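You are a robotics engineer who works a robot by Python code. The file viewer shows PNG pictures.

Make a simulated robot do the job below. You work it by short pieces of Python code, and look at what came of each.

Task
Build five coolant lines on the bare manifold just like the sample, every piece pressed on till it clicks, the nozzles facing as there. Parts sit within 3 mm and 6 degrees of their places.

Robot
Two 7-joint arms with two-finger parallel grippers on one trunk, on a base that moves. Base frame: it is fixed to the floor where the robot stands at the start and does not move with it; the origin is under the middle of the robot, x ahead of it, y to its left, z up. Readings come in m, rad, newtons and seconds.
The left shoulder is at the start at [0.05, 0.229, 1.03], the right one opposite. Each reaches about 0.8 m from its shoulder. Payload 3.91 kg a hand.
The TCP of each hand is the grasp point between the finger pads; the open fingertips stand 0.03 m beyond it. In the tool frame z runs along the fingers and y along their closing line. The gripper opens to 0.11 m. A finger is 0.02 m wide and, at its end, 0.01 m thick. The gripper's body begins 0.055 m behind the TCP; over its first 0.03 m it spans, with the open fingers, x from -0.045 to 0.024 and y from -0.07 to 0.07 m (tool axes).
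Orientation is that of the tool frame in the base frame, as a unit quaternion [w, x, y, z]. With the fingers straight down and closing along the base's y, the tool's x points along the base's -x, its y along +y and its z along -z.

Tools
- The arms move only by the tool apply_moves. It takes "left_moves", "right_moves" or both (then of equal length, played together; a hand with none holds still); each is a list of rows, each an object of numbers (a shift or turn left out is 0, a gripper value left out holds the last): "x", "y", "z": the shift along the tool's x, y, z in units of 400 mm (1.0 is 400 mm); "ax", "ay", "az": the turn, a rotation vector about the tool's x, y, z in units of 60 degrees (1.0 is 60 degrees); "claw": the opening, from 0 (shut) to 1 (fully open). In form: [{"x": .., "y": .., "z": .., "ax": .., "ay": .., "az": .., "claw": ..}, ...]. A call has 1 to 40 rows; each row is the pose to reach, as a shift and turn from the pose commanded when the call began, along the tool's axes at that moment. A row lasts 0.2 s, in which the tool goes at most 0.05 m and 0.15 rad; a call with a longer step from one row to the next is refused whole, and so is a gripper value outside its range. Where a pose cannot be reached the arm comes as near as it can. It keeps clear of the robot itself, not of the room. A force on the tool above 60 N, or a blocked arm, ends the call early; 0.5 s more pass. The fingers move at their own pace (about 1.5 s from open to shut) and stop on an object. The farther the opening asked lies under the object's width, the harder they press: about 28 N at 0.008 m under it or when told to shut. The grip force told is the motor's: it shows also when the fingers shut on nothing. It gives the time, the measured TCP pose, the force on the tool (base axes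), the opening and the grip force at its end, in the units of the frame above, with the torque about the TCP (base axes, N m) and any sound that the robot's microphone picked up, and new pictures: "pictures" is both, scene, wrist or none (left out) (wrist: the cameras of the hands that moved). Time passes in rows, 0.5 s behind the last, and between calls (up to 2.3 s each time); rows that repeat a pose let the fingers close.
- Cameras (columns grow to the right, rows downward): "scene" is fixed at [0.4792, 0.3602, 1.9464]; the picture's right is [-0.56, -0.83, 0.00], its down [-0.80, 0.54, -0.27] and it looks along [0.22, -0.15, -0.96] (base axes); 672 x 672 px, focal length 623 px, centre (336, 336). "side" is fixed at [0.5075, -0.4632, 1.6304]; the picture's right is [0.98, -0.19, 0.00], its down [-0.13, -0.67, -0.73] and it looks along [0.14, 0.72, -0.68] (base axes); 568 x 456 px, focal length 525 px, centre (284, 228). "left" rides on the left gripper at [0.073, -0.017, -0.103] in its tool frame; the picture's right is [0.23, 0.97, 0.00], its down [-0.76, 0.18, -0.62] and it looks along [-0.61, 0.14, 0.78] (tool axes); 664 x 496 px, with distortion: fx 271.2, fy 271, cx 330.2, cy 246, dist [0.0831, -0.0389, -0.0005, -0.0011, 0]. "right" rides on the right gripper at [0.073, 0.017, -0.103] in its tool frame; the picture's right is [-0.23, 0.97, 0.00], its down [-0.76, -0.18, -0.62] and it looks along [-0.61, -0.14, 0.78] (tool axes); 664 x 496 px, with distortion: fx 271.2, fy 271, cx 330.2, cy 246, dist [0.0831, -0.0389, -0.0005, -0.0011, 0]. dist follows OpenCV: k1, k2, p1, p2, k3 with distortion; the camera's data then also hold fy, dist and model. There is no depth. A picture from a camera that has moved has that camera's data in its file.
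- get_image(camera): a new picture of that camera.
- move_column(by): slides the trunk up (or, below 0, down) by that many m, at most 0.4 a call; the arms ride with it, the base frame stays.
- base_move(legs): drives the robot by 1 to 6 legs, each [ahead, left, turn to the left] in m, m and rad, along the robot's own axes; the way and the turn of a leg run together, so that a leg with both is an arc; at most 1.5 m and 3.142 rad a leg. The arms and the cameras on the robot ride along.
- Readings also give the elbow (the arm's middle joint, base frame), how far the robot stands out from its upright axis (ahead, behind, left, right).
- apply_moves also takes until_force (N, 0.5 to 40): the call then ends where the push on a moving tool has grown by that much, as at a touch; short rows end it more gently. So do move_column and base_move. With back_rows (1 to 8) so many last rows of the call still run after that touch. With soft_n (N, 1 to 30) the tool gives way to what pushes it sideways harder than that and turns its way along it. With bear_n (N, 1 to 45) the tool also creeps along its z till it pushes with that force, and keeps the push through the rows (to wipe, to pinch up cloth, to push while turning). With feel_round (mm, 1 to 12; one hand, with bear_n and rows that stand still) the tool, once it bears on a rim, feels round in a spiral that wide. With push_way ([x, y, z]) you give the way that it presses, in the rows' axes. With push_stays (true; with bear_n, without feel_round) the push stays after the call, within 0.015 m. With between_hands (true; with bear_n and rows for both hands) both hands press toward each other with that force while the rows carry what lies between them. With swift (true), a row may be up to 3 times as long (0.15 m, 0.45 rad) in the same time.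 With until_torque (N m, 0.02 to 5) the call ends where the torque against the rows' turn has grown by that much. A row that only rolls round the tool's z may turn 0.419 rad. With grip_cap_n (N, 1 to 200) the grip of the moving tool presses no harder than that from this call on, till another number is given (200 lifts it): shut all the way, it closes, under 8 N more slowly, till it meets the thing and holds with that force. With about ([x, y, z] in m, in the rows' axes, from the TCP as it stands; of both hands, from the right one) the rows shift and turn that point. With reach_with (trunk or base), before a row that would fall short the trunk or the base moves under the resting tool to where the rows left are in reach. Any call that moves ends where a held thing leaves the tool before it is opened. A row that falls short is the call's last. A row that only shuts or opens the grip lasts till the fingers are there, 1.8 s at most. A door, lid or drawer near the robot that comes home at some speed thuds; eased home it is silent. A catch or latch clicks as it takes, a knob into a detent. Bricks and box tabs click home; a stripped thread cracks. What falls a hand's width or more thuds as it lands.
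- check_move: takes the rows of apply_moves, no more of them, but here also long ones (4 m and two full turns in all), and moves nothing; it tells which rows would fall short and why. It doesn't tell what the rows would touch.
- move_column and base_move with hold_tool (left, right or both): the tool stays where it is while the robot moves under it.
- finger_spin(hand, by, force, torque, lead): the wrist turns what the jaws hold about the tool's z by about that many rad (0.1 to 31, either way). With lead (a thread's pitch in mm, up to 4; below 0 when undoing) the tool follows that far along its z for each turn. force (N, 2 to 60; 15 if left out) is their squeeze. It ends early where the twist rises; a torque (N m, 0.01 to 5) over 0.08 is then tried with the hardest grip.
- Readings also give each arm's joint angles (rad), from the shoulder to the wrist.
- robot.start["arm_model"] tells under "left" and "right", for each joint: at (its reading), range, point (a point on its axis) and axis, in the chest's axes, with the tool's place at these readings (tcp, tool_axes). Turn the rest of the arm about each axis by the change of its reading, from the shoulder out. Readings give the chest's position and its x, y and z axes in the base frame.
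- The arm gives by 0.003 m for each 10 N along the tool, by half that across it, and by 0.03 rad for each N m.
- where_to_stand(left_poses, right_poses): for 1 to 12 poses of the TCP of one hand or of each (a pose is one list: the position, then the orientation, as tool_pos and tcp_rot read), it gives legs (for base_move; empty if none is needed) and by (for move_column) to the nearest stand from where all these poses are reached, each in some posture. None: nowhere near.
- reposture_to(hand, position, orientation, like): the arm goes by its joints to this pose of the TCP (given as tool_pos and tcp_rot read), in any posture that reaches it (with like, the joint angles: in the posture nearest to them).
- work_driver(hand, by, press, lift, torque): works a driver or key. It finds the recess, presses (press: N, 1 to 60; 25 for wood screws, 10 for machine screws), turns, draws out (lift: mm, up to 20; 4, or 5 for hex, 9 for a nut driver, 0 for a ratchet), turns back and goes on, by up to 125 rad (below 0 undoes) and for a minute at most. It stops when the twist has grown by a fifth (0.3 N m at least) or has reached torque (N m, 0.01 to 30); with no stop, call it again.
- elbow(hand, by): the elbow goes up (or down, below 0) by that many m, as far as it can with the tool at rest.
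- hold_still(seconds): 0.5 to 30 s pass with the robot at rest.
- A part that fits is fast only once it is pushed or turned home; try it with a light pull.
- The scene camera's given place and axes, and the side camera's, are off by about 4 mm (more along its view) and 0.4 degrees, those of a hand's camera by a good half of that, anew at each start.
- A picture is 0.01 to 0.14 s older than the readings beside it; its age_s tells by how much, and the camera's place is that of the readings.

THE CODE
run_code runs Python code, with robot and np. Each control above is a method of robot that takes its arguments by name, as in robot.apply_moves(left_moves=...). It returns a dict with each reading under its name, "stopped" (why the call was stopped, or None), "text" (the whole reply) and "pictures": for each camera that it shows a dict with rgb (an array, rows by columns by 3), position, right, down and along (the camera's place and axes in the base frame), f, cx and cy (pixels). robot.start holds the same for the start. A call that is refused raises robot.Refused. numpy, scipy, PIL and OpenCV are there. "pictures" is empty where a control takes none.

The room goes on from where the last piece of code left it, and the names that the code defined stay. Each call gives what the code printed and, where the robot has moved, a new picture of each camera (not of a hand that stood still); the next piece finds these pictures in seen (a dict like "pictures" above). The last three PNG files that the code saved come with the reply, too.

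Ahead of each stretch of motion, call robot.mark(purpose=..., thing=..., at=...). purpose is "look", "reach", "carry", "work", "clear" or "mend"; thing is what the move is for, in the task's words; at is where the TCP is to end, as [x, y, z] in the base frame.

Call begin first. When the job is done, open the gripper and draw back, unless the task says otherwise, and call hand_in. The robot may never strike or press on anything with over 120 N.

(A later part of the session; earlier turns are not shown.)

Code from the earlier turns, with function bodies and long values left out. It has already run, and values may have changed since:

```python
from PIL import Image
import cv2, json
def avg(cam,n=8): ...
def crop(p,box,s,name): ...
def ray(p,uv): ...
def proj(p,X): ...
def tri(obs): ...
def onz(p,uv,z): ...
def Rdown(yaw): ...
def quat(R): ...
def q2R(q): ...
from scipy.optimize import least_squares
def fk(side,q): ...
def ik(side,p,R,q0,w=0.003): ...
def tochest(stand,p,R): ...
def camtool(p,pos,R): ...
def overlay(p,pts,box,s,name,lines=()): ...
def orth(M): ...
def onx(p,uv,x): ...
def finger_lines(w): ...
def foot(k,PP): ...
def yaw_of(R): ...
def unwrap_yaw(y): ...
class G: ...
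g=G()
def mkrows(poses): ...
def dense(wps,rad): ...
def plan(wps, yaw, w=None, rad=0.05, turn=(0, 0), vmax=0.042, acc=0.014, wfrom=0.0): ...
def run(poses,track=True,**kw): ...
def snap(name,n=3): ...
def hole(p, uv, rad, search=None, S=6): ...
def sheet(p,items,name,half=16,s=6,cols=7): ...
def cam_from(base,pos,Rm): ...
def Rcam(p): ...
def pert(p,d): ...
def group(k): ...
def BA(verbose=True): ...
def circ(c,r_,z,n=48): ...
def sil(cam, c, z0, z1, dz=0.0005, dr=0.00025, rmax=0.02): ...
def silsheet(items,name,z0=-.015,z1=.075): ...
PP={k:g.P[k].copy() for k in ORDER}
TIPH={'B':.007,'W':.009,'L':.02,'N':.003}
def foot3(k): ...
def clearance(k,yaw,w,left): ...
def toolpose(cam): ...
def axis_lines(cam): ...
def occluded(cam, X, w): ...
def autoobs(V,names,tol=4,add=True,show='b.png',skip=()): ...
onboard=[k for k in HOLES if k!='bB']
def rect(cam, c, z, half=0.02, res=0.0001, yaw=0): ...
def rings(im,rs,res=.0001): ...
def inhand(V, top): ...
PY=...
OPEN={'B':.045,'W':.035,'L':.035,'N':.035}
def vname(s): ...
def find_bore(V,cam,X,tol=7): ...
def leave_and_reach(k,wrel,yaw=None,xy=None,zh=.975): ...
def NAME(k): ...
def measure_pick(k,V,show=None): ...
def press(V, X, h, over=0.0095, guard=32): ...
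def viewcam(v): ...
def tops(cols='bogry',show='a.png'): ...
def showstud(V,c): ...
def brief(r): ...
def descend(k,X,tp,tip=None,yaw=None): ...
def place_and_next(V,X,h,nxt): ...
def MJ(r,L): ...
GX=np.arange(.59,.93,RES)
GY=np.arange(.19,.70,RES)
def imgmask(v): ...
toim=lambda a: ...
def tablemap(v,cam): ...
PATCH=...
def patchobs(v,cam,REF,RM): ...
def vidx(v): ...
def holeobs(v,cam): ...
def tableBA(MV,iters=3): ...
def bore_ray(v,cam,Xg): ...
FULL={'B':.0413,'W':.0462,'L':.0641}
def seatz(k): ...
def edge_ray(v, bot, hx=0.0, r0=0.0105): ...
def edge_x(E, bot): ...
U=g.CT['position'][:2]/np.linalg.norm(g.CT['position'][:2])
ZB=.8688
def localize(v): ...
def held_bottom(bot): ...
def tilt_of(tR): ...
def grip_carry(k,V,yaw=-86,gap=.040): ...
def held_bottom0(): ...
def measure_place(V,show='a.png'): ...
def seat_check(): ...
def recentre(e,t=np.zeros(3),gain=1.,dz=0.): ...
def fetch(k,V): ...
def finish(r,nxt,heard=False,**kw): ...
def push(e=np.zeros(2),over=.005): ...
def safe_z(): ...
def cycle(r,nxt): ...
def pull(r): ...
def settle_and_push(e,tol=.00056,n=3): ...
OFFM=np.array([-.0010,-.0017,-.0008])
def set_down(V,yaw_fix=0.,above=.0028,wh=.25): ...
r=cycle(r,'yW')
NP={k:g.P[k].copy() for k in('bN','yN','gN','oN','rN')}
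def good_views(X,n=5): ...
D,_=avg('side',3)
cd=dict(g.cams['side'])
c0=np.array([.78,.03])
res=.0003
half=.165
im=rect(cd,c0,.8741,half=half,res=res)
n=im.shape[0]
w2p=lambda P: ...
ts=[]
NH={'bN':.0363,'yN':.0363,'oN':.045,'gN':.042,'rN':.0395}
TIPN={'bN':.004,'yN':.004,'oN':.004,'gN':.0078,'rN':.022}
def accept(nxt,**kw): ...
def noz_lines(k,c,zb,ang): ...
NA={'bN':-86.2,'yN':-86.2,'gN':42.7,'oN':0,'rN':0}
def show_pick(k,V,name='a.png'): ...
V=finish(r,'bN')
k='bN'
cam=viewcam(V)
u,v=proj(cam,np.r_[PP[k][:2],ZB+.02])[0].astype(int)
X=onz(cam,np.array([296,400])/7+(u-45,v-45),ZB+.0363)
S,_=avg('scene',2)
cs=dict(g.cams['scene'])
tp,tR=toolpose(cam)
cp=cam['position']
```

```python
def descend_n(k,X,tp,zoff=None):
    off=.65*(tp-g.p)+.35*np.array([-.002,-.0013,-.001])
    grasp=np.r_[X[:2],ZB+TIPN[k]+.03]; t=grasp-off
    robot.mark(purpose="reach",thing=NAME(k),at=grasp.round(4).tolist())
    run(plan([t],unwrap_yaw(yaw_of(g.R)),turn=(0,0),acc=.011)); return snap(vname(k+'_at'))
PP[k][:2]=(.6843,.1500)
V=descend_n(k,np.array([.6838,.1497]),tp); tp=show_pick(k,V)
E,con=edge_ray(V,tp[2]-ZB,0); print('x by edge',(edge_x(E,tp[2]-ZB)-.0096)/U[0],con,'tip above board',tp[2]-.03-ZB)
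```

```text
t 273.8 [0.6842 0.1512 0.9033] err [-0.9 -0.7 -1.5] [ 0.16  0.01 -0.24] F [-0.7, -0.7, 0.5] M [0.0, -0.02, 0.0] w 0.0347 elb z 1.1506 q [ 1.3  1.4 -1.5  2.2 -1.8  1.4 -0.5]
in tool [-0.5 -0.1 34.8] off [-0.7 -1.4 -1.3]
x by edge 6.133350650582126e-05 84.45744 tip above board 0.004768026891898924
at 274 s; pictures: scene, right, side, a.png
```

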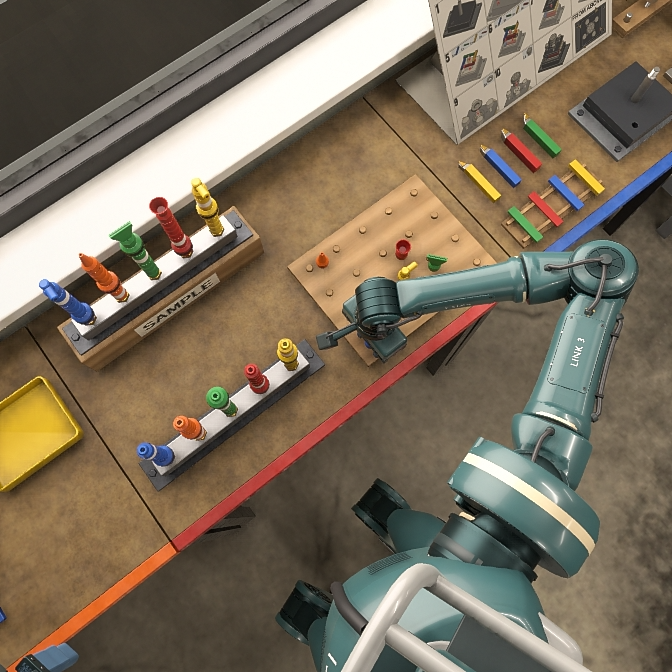

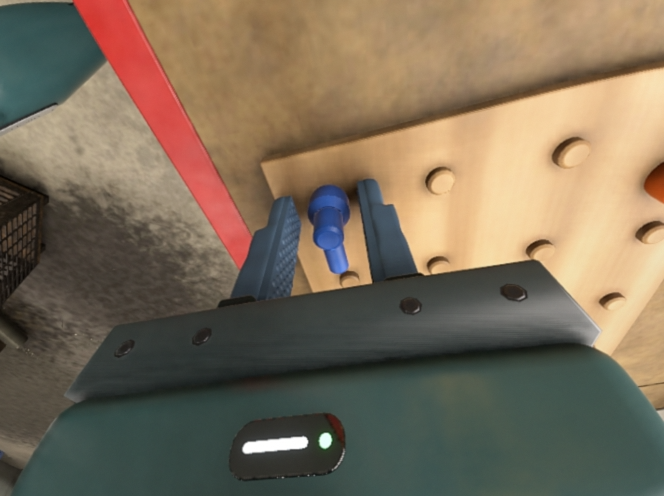

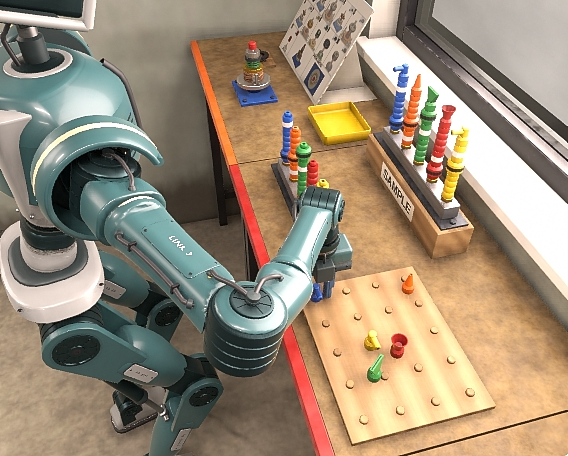

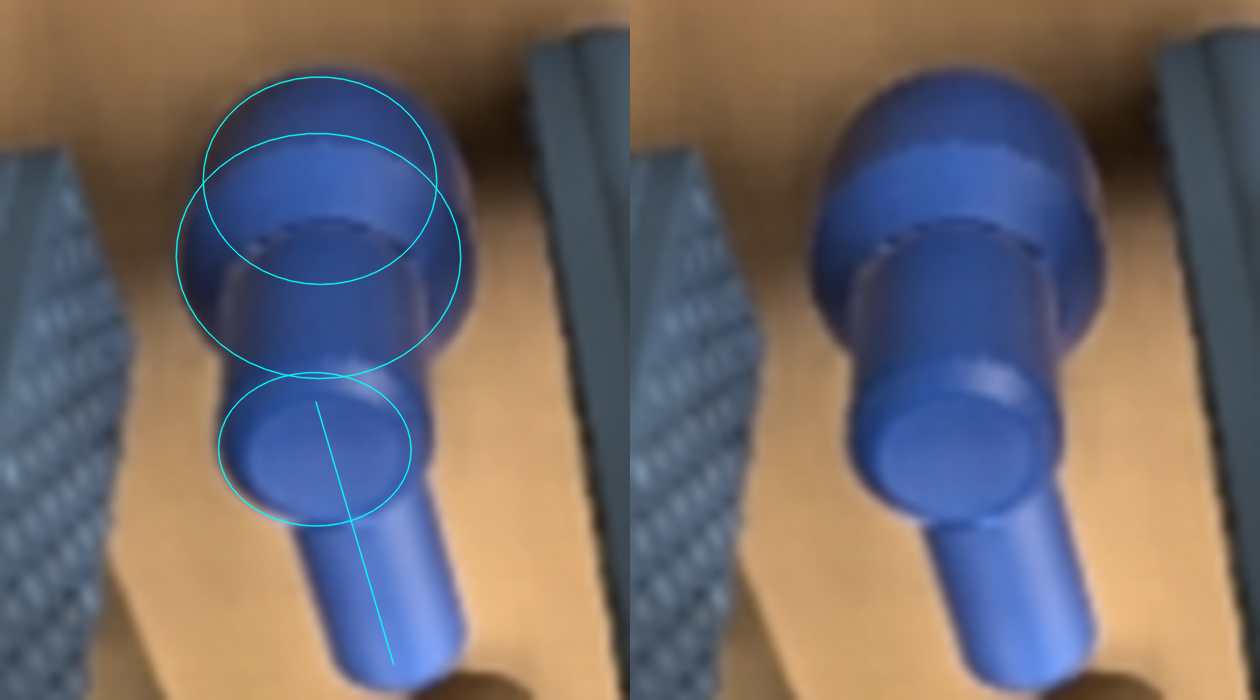

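```python
c=robot.check_move(right_moves=mkrows([(np.r_[g.p[:2],1.12],Rdown(-120),None),(np.array([.709,.547,1.13]),Rdown(-176.2),None),(np.array([.709,.547,1.05]),Rdown(-176.2),None)])); print(c['text'])
def show_held(V,name='b.png'):
    k=g.hold['k']; cam=V['fix']; tp,tR=toolpose(cam); hb=held_bottom(g.hold['bot']); B=tp+tR@hb
    z=B[2]+(.0305 if k in('bN','yN') else NH[k])
    im=rings(rect(cam,B,z,half=.036,res=.0001,yaw=3.83),[]); n=im.shape[0]
    for d in(-55,0,55): cv2.line(im,(n//2+d,0),(n//2+d,n),(0,255,255),1) if k!='gN' else cv2.line(im,(0,n//2+d),(n,n//2+d),(0,255,255),1)
    Image.fromarray(im).save(name)
if 'every row' in c['text']:
    V=grip_carry(k,V,yaw=-176.2); X,h,ok=measure_place(V); show_held(V)
```

```text
every row is in reach
t 274.3 [0.6842 0.151  0.9032] err [-0.9 -0.9 -1.6] [ 0.    0.   -0.24] F [-0.4, -0.1, 0.5] M [0.03, 0.0, 0.05] w 0.0218 elb z 1.1506 q [ 1.3  1.4 -1.5  2.2 -1.8  1.4 -0.5]
t 278.3 [0.7076 0.5454 1.1072] err [-1.6 -2.3 -2.7] [ 0.23  0.12 -0.25] F [0.0, 0.3, 1.0] M [0.0, 0.02, 0.0] w 0.0217 elb z 1.2542 q [ 1.8  0.1 -1.6  1.2 -1.3  1.7  1.4]
ball seen - known [ 0.44 -0.01  0.  ] size 1.03 fit (21, 0.09) | in hand [-0.09  0.24] | off centre [-1.21  0.13 38.89] lean [0.01 0.24] vs cmd [-2.29 -1.59 -1.91]
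at 278 s; pictures: scene, right, side, a.png, b.png
```

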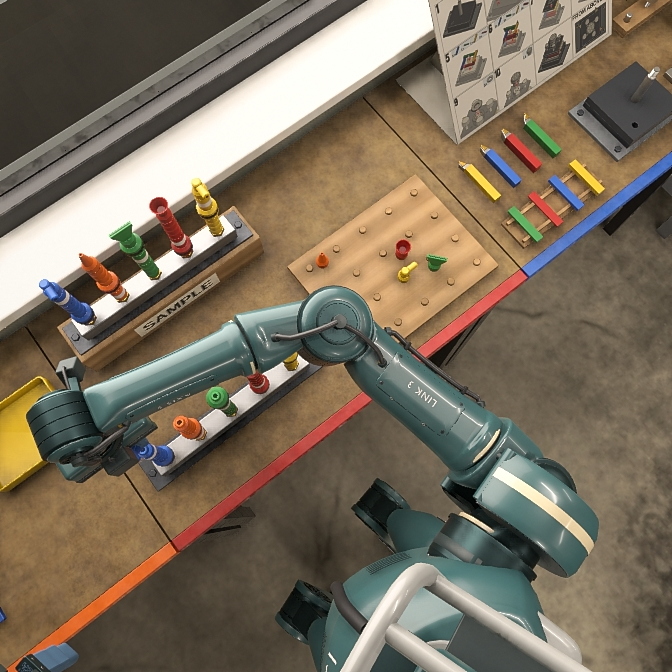

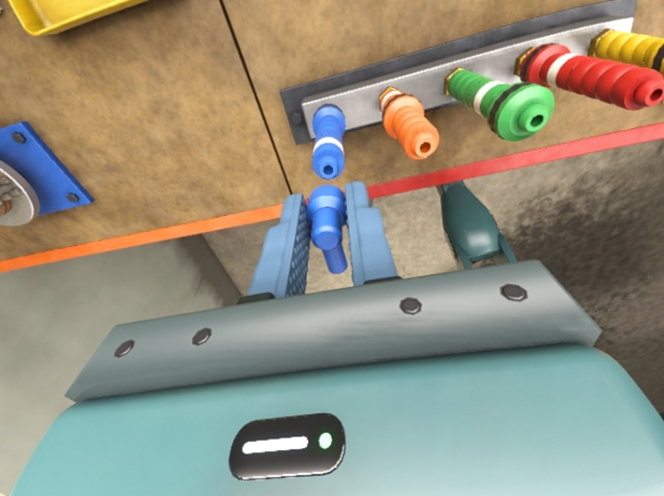

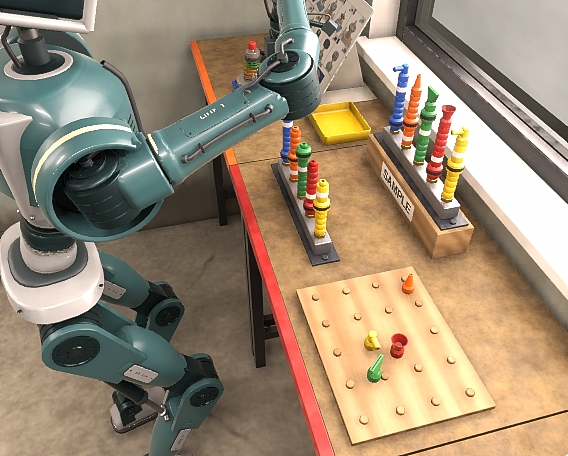

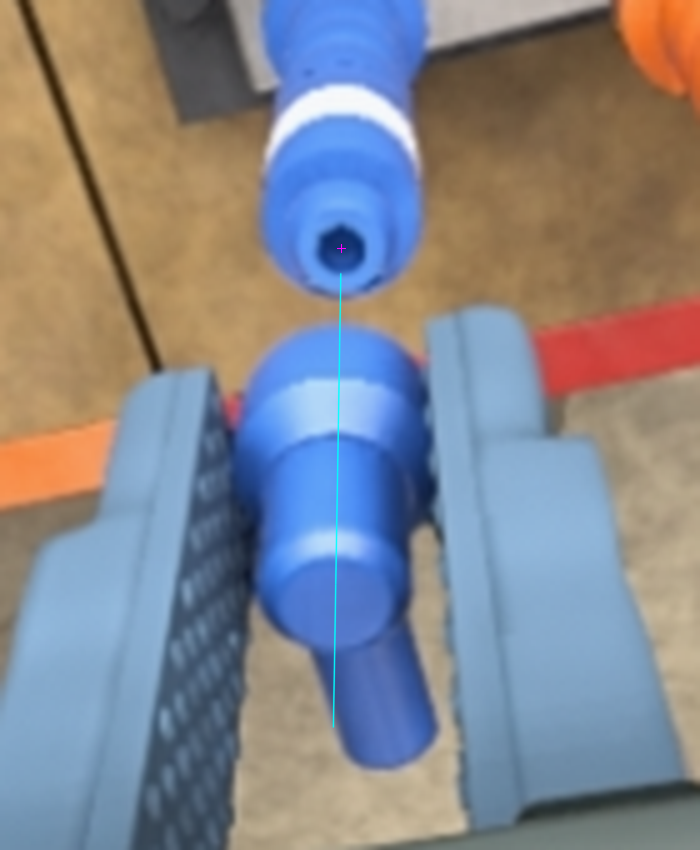

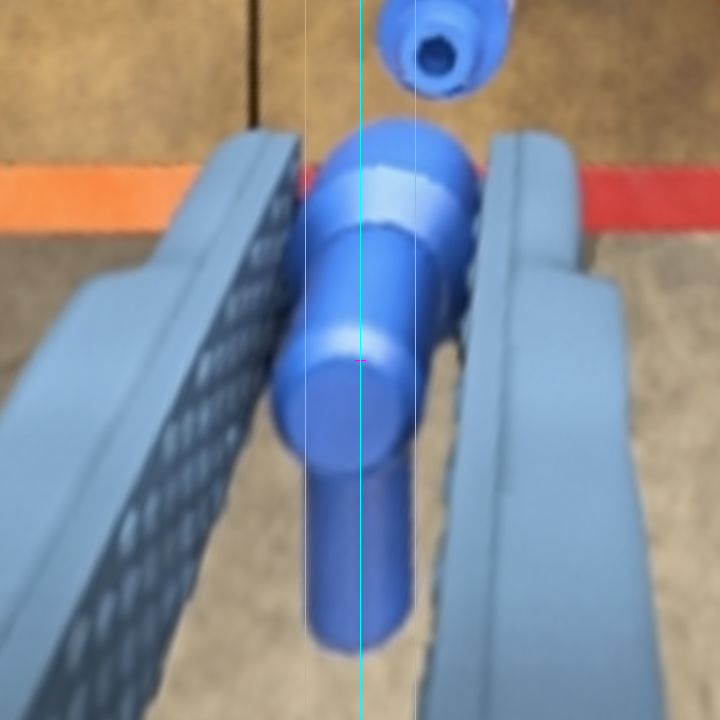

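```python
def localize(v):
    pri=viewcam(v); cam=pri; d=np.zeros(6); tp,_=toolpose(pri)
    for it in range(2):
        po=patchobs(v,cam,g.REF,g.RM); P=[(GX[PATCH[n][0]],GY[PATCH[n][1]],g.ZT) for n,_ in po]; uv=[u for _,u in po]; sg=[.15]*len(po); nh=0
        if len(po)<45:
            for c in 'bogry':
                X=np.r_[g.port[c][:2]+(.00012,0),g.height[c]]; D=X-cam['position']
                if c+'N' in g.done or (abs(X[1]-tp[1])<.03 and 'over' not in v['name']) or np.hypot(D@cam['right'],D@cam['down'])>1.1*(D@cam['along']) or occluded(cam,X,v['w']): continue
                u_,rr,con=bore_ray(v,cam,X)
                if abs(rr-1.05)<.1 and con>40: P.append(X); uv.append(u_); sg.append(.25); nh+=1
        if len(P)<8: print('few patches',len(po)); v['fix']=pri; return pri
        P=np.array(P); uv=np.array(uv); sg=np.array(sg)[:,None]
        s=least_squares(lambda d:np.r_[((proj(pert(pri,d),P)-uv)/sg).ravel(),d/np.r_[[.0012]*3,[.003]*3]],d,x_scale=.001,loss='soft_l1',f_scale=2); d=s.x; cam=pert(pri,d)
    v['fix']=cam; v['q']=(len(po),nh,round(float(np.sqrt(np.mean(s.fun**2))*.15),3),(proj(cam,P)-uv)[len(po):].round(2).tolist()); return cam
X,h,ok=measure_place(V,show=None)
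def show_seat(name='a.png'):
    V=g.Vseat; cam=V['fix']; k=g.hold['k']; c=g.port[k[0]]
    ls=[circ(c,.011,seatz(k)+.013),circ(c,.0096,seatz(k)),circ(c,.011,seatz(k)-.012)]
    a=overlay(cam,[],(285,150,375,280),7,None,ls); b=overlay(cam,[],(285,150,375,280),7,None); Image.fromarray(np.concatenate([a,b],1)).save(name)
if ok:
    e,t,bot,tp=set_down(V,wh=.45); show_seat()
```

```text
ball seen - known [ 0.22 -0.13  0.  ] size 1.03 fit (22, 3, 0.093, [[-0.16, 0.11], [-0.08, 0.16], [0.27, -0.14]]) | in hand [-0.09  0.24] | off centre [-1.360e+00 -3.000e-02  3.912e+01] lean [0.05 0.2 ] vs cmd [-2.47 -1.78 -1.68]
t 280.0 [0.7096 0.5453 1.061 ] err [-0.1 -2.4 -1.4] [ 0.37  0.22 -0.13] F [-0.1, 0.6, -0.4] M [0.0, -0.02, -0.01] w 0.0217 elb z 1.2283 q [ 1.8  0.1 -1.6  1.2 -1.4  1.6  1.4]
  seat: depth in hand 36.77 expected 34.77 x [-0.09  0.24] OFF CENTRE [0.7  0.12] lean [0.12 0.21] vs cmd [-0.89 -1.67 -1.3 ] (17, 2, 0.138, [[-0.19, 0.17], [0.25, -0.07]])
at 280 s; pictures: scene, right, side, a.png
```

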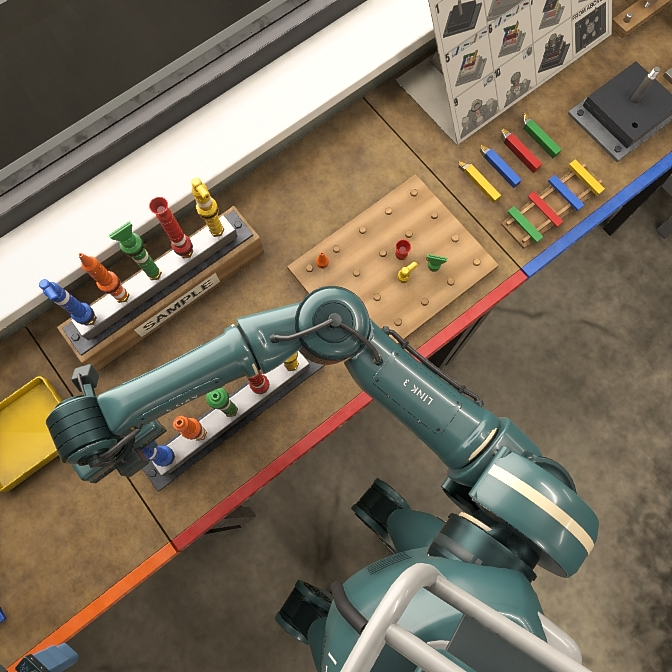

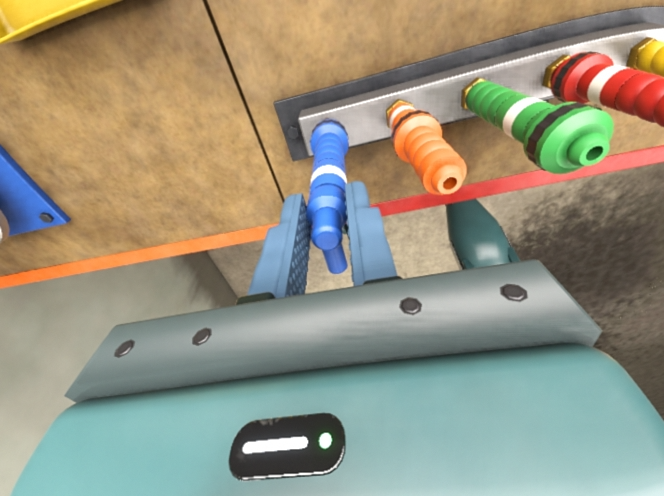

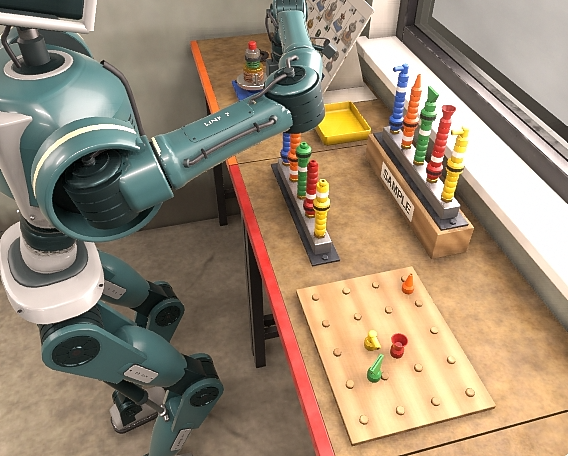

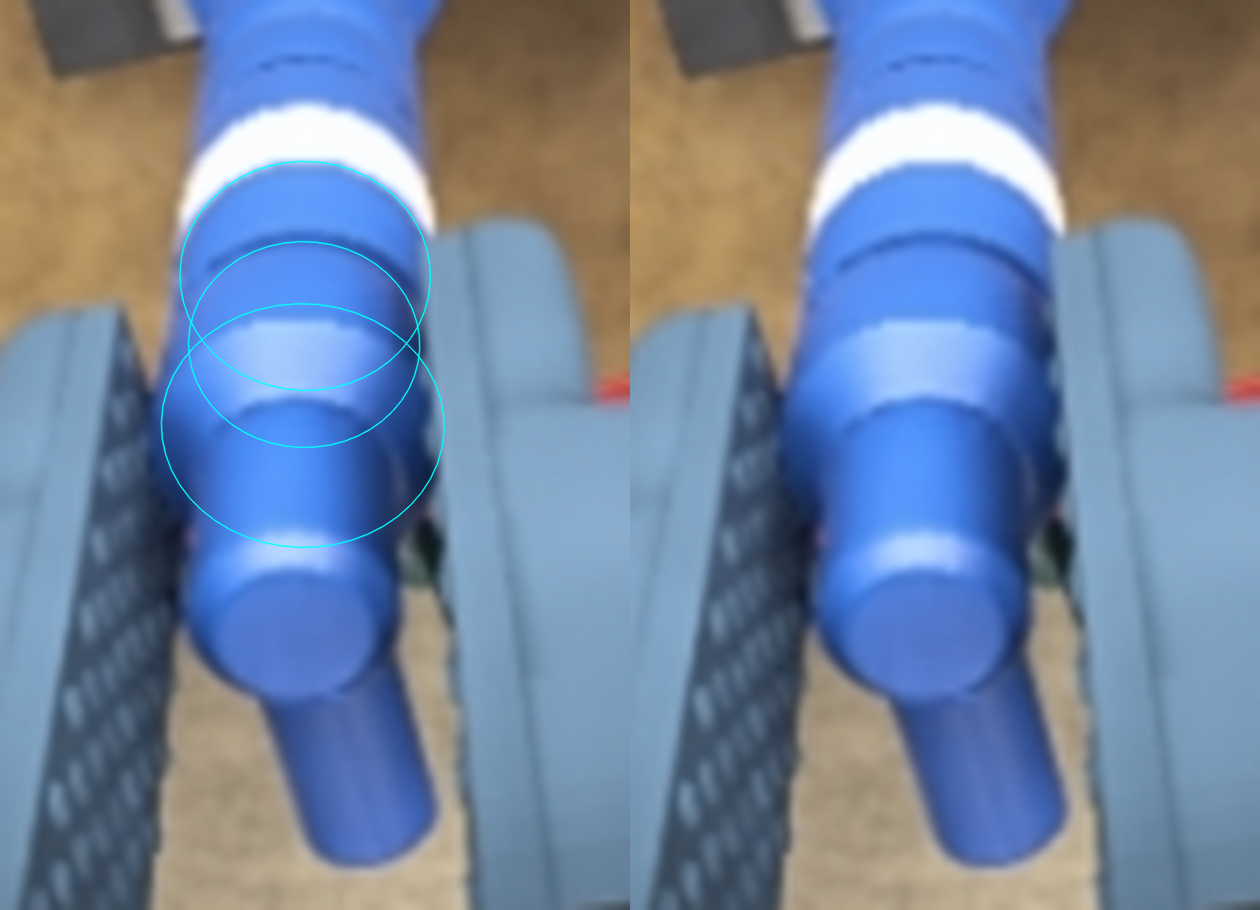

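```python
g.port['b'][:2]+=(.00015,-.00008)
e=e-(.00015,-.00008)
r=settle_and_push(e,tol=.00045)
```

```text
t 280.5 [0.7088 0.5469 1.061 ] err [-0.4 -0.6 -1. ] [ 0.37  0.22 -0.25] F [0.1, -0.4, -0.7] M [-0.02, 0.01, -0.01] w 0.0217 elb z 1.229 q [ 1.8  0.1 -1.6  1.2 -1.4  1.6  1.4]
  seat: depth in hand 36.64 expected 34.77 x [-0.09  0.24] OFF CENTRE [-0.13  0.64] lean [0.1 0.2] vs cmd [-1.05 -1.04 -1.03] (15, 2, 0.106, [[-0.22, 0.16], [0.24, -0.06]])
t 281.0 [0.7071 0.5448 1.0595] err [-2.2 -2.1 -2.2] [ 0.37  0.11 -0.13] F [0.1, 0.3, 0.8] M [0.03, 0.01, 0.03] w 0.0217 elb z 1.2321 q [ 1.8  0.1 -1.6  1.2 -1.4  1.6  1.4]
  seat: depth in hand 35.76 expected 34.77 x [-0.09  0.24] OFF CENTRE [-0.75 -0.12] lean [0.11 0.17] vs cmd [-1.82 -1.2  -1.64] (15, 2, 0.105, [[-0.12, 0.16], [0.2, -0.07]])
t 281.5 [0.7092 0.5451 1.0608] err [-0.8 -1.9 -0.9] [ 0.37  0.22 -0.13] F [0.4, -0.8, 0.1] M [-0.01, 0.02, 0.0] w 0.0217 elb z 1.2311 q [ 1.8  0.1 -1.6  1.2 -1.4  1.6  1.4]
  seat: depth in hand 35.58 expected 34.77 x [-0.09  0.24] OFF CENTRE [ 0.02 -0.77] lean [0.13 0.21] vs cmd [-1.73 -1.97 -1.82] (16, 2, 0.13, [[-0.2, 0.14], [0.3, -0.02]])
NOT CENTRED
at 282 s; pictures: scene, side
```

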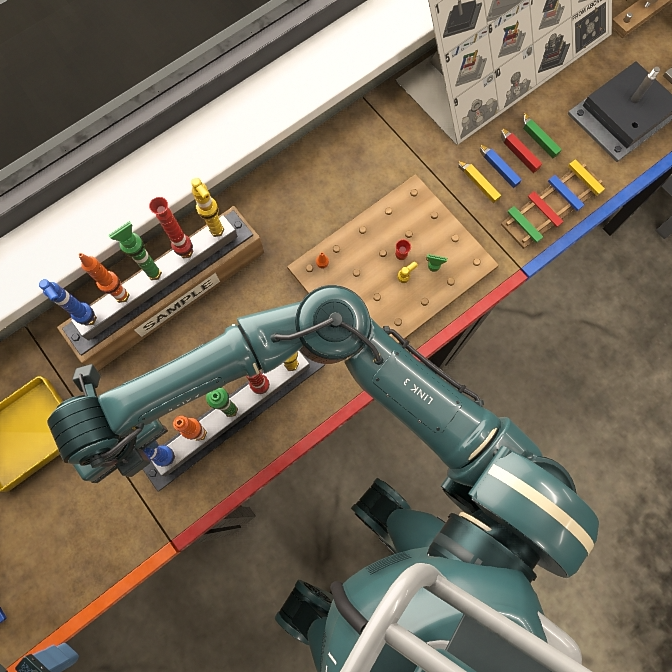

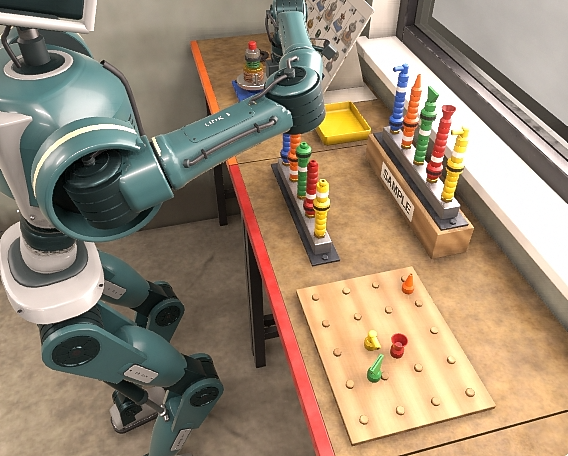

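```python
e,t,bot,tp=recentre(np.array([.00018,-.00045]),gain=1.)
if np.linalg.norm(e)<.00062 and 'heard' not in g.last['text']: r=push(e*.4,over=.0055)
```

```text
t 282.0 [0.7089 0.5456 1.062 ] err [-1.  -1.9  0.3] [ 0.37  0.22 -0.13] F [-0.8, 0.3, 0.2] M [-0.01, 0.01, -0.01] w 0.0217 elb z 1.2291 q [ 1.8  0.1 -1.6  1.2 -1.4  1.6  1.4]
  seat: depth in hand 36.46 expected 34.77 x [-0.09  0.24] OFF CENTRE [0.57 0.06] lean [0.11 0.25] vs cmd [-0.98 -1.57 -0.94] (16, 2, 0.14, [[-0.28, 0.14], [0.27, -0.1]])
t 283.6 [0.7091 0.5462 1.059 ] err [-0.5 -1.2  4.4] [ 0.37 -0.   -0.25] F [-0.1, -1.8, 9.5] M [-0.08, 0.04, 0.0] w 0.0217 elb z 1.2277 q [ 1.8  0.1 -1.6  1.2 -1.4  1.6  1.4]
  >> heard: snap
  moment at the manifold joint [0.19 0.02]
at 284 s; pictures: scene, side
```

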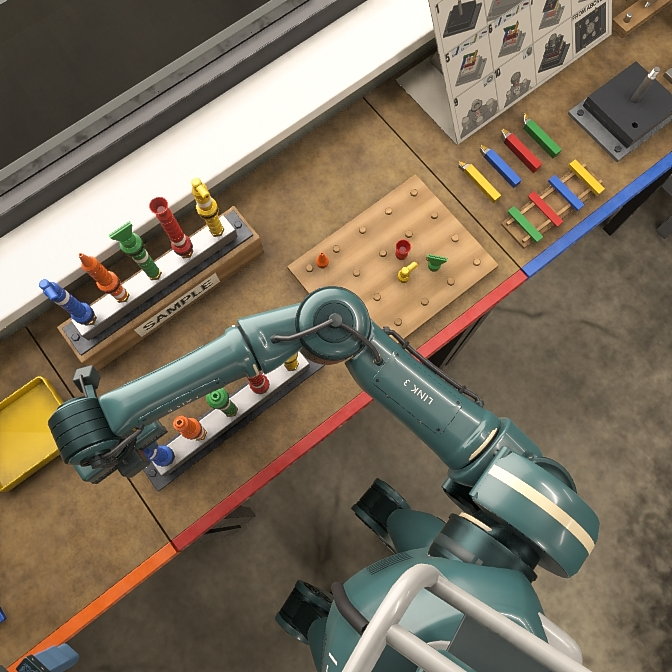

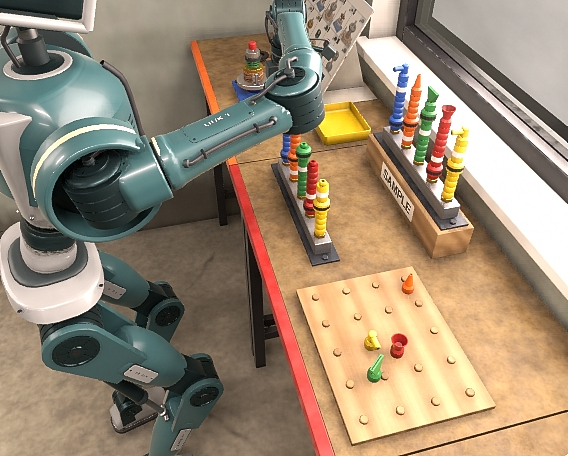

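```python
e_,t_,b_,tp_=seat_check(); g.Vseat['name']=g.Vseat['name'].replace('seated','pressed'); show_held(g.Vseat,'c.png')
V=finish(r,'oN')
if V is not None: k='oN'; tp=show_pick(k,V)
```

```text
seat: depth in hand 34.12 expected 34.77 x [0.23 0.55] OFF CENTRE [0.15 0.28] lean [0.19 0.06] vs cmd [-1.61 -1.4   3.92] (17, 2, 0.136, [[-0.2, 0.15], [0.2, -0.06]])
t 284.5 [0.7095 0.5462 1.0591] err [-0.1 -1.2 -1.4] [ 0.03  0.1  -0.02] F [-1.4, 0.5, -1.7] M [-0.03, 0.02, 0.01] w 0.0217 elb z 1.2277 q [ 1.8  0.1 -1.6  1.2 -1.4  1.6  1.4]
rise 0.04 pull -1.7
t 285.1 [0.7098 0.5462 1.0598] err [ 0.2 -1.2 -0.7] [-0.08 -0.13 -0.02] F [0.0, -0.2, 0.4] M [-0.01, -0.02, 0.03] w 0.0348 elb z 1.2312 q [ 1.8  0.1 -1.6  1.2 -1.4  1.6  1.4]
t 289.0 [0.8609 0.1363 0.9726] err [-1.  -1.8 -2.4] [-0.16 -0.16 -0.11] F [0.2, -0.2, -1.1] M [-0.02, 0.0, -0.02] w 0.0348 elb z 1.1687 q [ 1.6  1.1 -1.6  1.4 -1.6  1.5 -0.9]
in tool [  1.2  -0.7 104.8] off [-1.1 -2.5 -1.4]
at 289 s; pictures: scene, right, side, c.png, a.png
```

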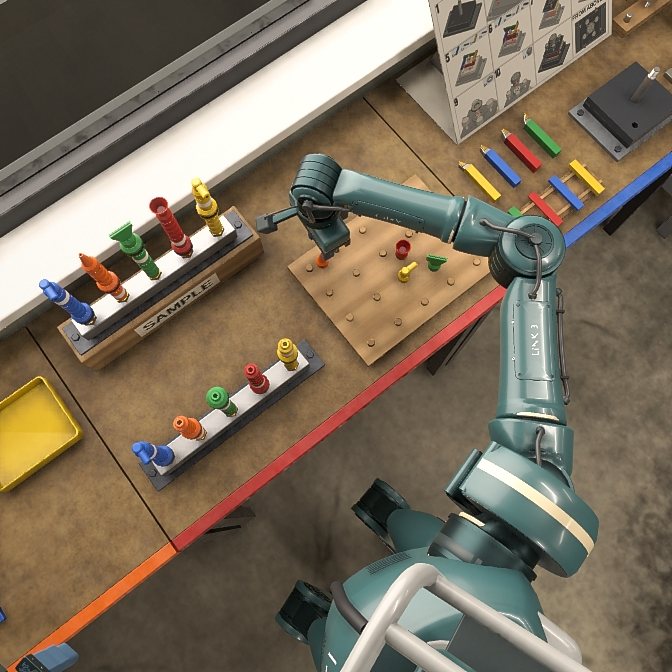

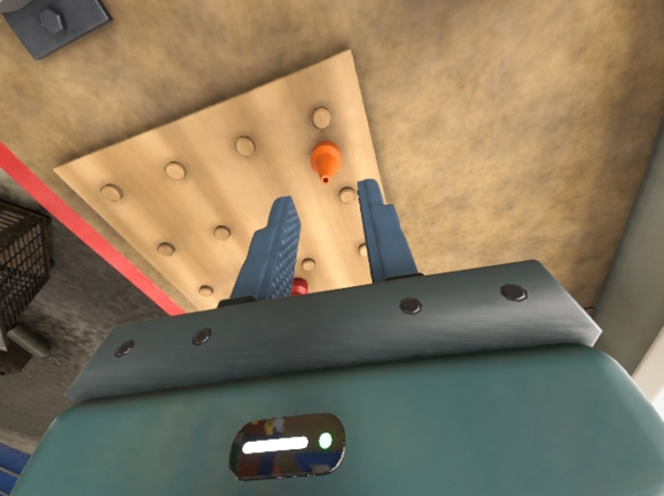

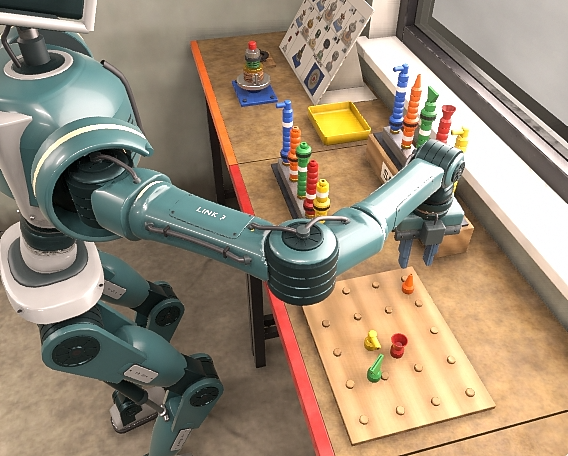

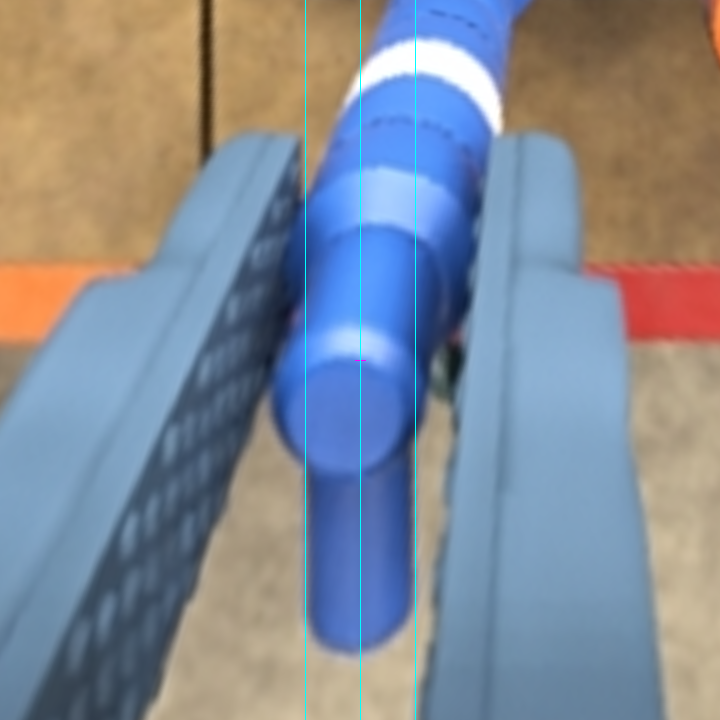

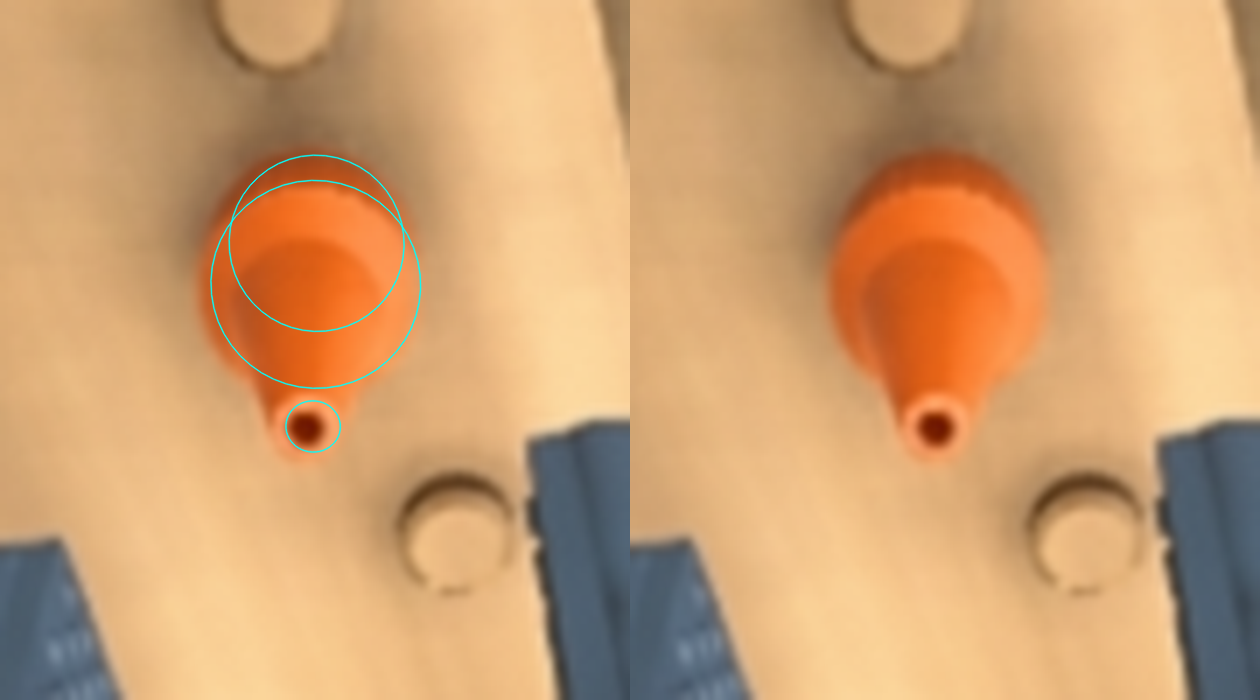

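```python
PP[k][:2]+=(-.0004,.0001)
V=descend_n(k,PP[k]+(-.0003,0,0),tp); tp=show_pick(k,V,'c.png')
E,con=edge_ray(V,tp[2]-ZB,0); xe=(edge_x(E,tp[2]-ZB)-.0096)/U[0]; print('x by edge',xe,con,'tip above board',tp[2]-.03-ZB)
if abs(xe)<.003 and abs(g.last['right_wrist_force'][2])<2.5 and con>30:
    V=grip_carry(k,V); X,h,ok=measure_place(V)
```

```text
t 290.4 [0.858  0.1378 0.9023] err [-3.1 -1.1 -1.8] [-0.09 -0.24 -0.11] F [0.1, -0.5, 0.8] M [-0.02, -0.02, 0.02] w 0.0348 elb z 1.1465 q [ 1.4  1.  -1.6  1.4 -1.6  1.4 -0.9]
in tool [-0.6  1.5 34. ] off [-2.7 -1.4 -1.3]
x by edge -1.2635577888080374e-05 41.62215 tip above board 0.003954546671351866
t 291.2 [0.858  0.1378 0.9023] err [-3.1 -1.1 -1.8] [-0.09 -0.24 -0.11] F [0.1, 0.3, 0.1] M [0.01, -0.01, 0.0] w 0.0216 elb z 1.1465 q [ 1.4  1.  -1.6  1.4 -1.6  1.4 -0.9]
t 294.9 [0.7125 0.4822 1.1071] err [-0.7 -1.8 -2. ] [-0.08  0.08  0.13] F [-0.3, -0.4, -0.3] M [-0.01, -0.05, 0.0] w 0.0216 elb z 1.2414 q [ 1.8  0.3 -1.5  1.4 -1.4  1.7 -0.2]
ball seen - known [0.18 0.14 0.  ] size 1.0 fit (123, 0, 0.072, []) | in hand [-0.33 -0.06] | off centre [ 0.12 -0.59 38.91] lean [-0.03  0.11] vs cmd [-0.8  -2.39 -1.89]
at 295 s; pictures: scene, right, side, c.png, a.png
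```

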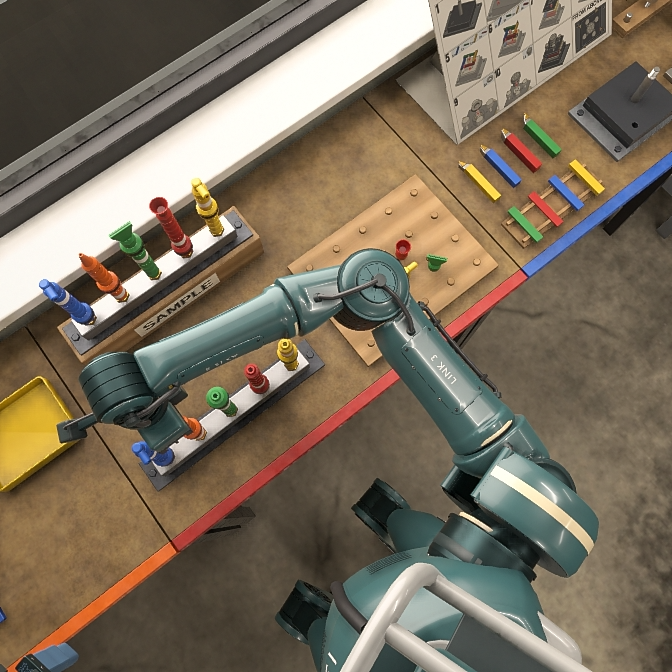

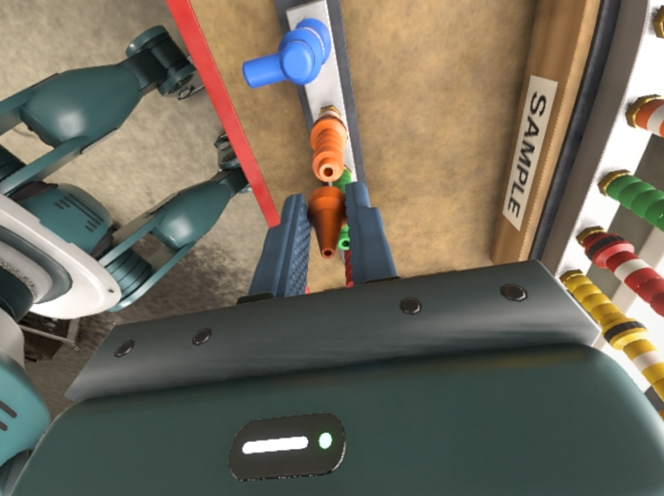

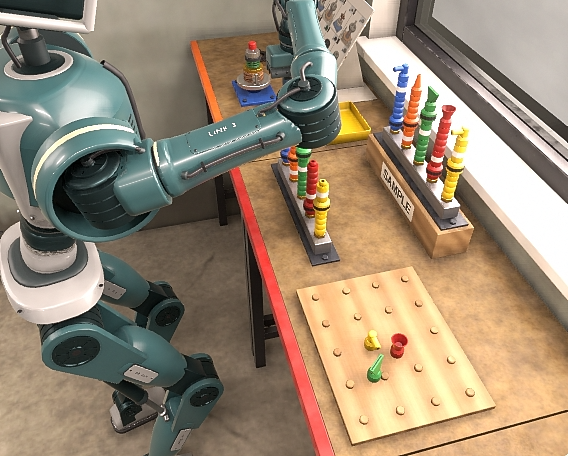

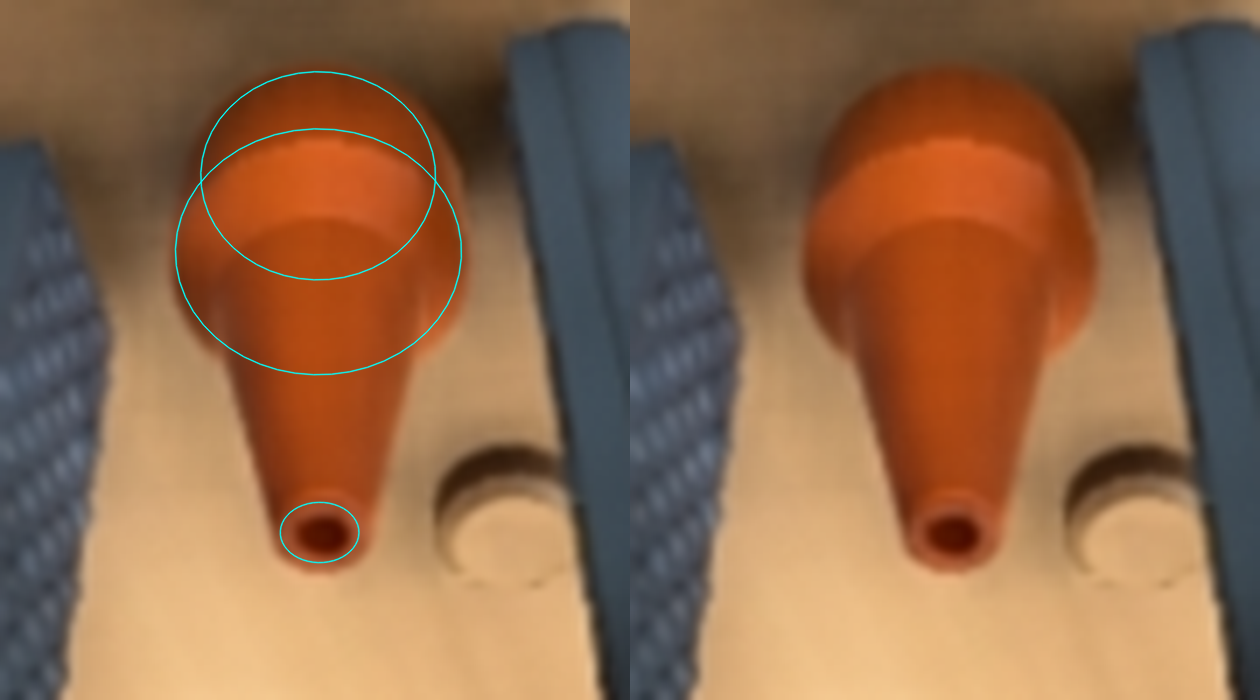

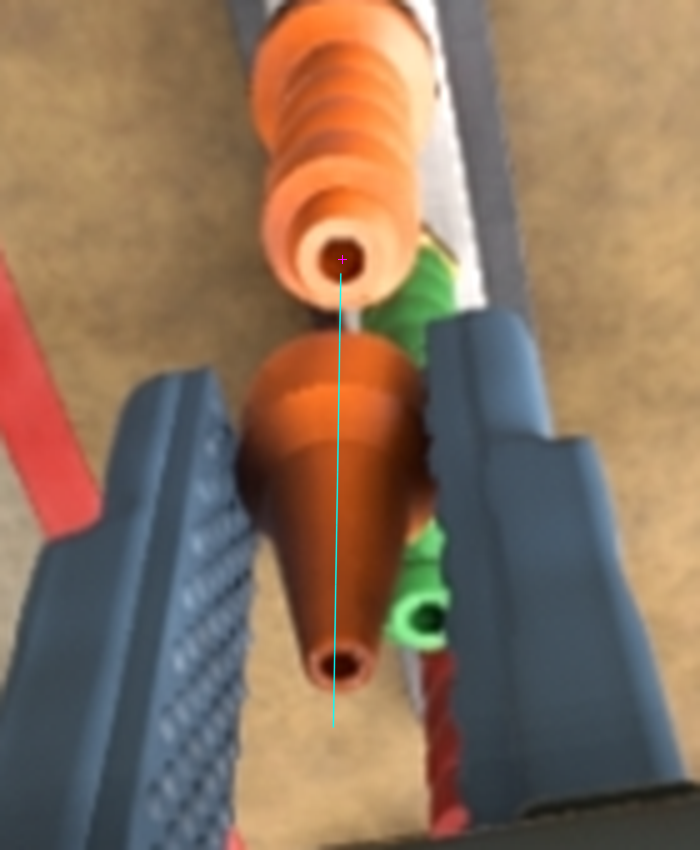

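```python
def settle_and_push(e,tol=.0006,n=3):
    offs=[OFFM[:2]]
    for i in range(n+1):
        tp,_=toolpose(g.Vseat['fix']); off=(tp-g.p)[:2]; offs.append(off)
        em=e-off+np.mean(offs,0)        # error to be expected of this command on average
        if np.linalg.norm(e)<tol: return push(.5*(e+em)*.7,over=.0055)
        if i==n: break
        e,t,bot,tp=recentre(.6*em+.4*e,gain=1.)
        if 'heard' in g.last['text']: return g.last
    print('NOT CENTRED'); g.e=e; return None
g.port['o'][:2]+=(.00013,.0001); OFFM=np.array([-.0011,-.0017,-.001])
if ok:
    e,t,bot,tp=set_down(V); show_seat(); r=settle_and_push(e)
```

```text
t 296.6 [0.7132 0.4837 1.0623] err [-0.2 -0.5  0.7] [-0.02  0.22 -0.03] F [-0.8, -0.4, -0.3] M [0.04, -0.02, -0.01] w 0.0216 elb z 1.2219 q [ 1.7  0.3 -1.5  1.5 -1.4  1.7 -0.1]
  seat: depth in hand 36.5 expected 33.95 x [-0.33 -0.06] OFF CENTRE [0.14 0.73] lean [0.02 0.11] vs cmd [-0.86 -1.17 -0.75] (110, 0, 0.075, [])
t 297.1 [0.7131 0.4837 1.0623] err [-0.2  0.1  0.7] [-0.02  0.22  0.13] F [-0.3, 0.7, 0.2] M [-0.04, -0.03, 0.0] w 0.0216 elb z 1.2219 q [ 1.7  0.3 -1.5  1.5 -1.4  1.7 -0.1]
  seat: depth in hand 36.4 expected 33.95 x [-0.33 -0.06] OFF CENTRE [0.02 0.75] lean [-0.01  0.12] vs cmd [-0.9  -0.56 -0.86] (110, 0, 0.074, [])
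t 297.6 [0.7135 0.483  1.0614] err [ 0.1 -0.2 -0.2] [-0.02  0.22  0.13] F [0.3, 0.3, 0.2] M [0.0, 0.04, -0.03] w 0.0216 elb z 1.2219 q [ 1.7  0.3 -1.5  1.5 -1.4  1.7 -0.1]
  seat: depth in hand 36.45 expected 33.95 x [-0.33 -0.06] OFF CENTRE [0.61 0.21] lean [0.02 0.1 ] vs cmd [-0.33 -0.71 -0.81] (109, 0, 0.075, [])
t 298.1 [0.7125 0.4825 1.0618] err [-0.5 -0.7  0.2] [-0.02  0.22 -0.03] F [-0.2, 0.6, -0.5] M [0.01, 0.06, 0.04] w 0.0216 elb z 1.2222 q [ 1.7  0.3 -1.5  1.5 -1.4  1.7 -0.1]
  seat: depth in hand 36.34 expected 33.95 x [-0.33 -0.06] OFF CENTRE [ 0.09 -0.53] lean [0.04 0.09] vs cmd [-0.53 -1.45 -0.92] (109, 0, 0.081, [])
t 299.9 [0.7115 0.4837 1.0591] err [-1.5  0.3  5.4] [-0.08 -0.35 -0.03] F [0.1, -1.3, 9.9] M [-0.12, 0.02, 0.0] w 0.0216 elb z 1.2161 q [ 1.7  0.3 -1.5  1.5 -1.4  1.7 -0.1]
  >> heard: snap
  moment at the manifold joint [0.08 0.04]
at 300 s; pictures: scene, right, side, a.png
```

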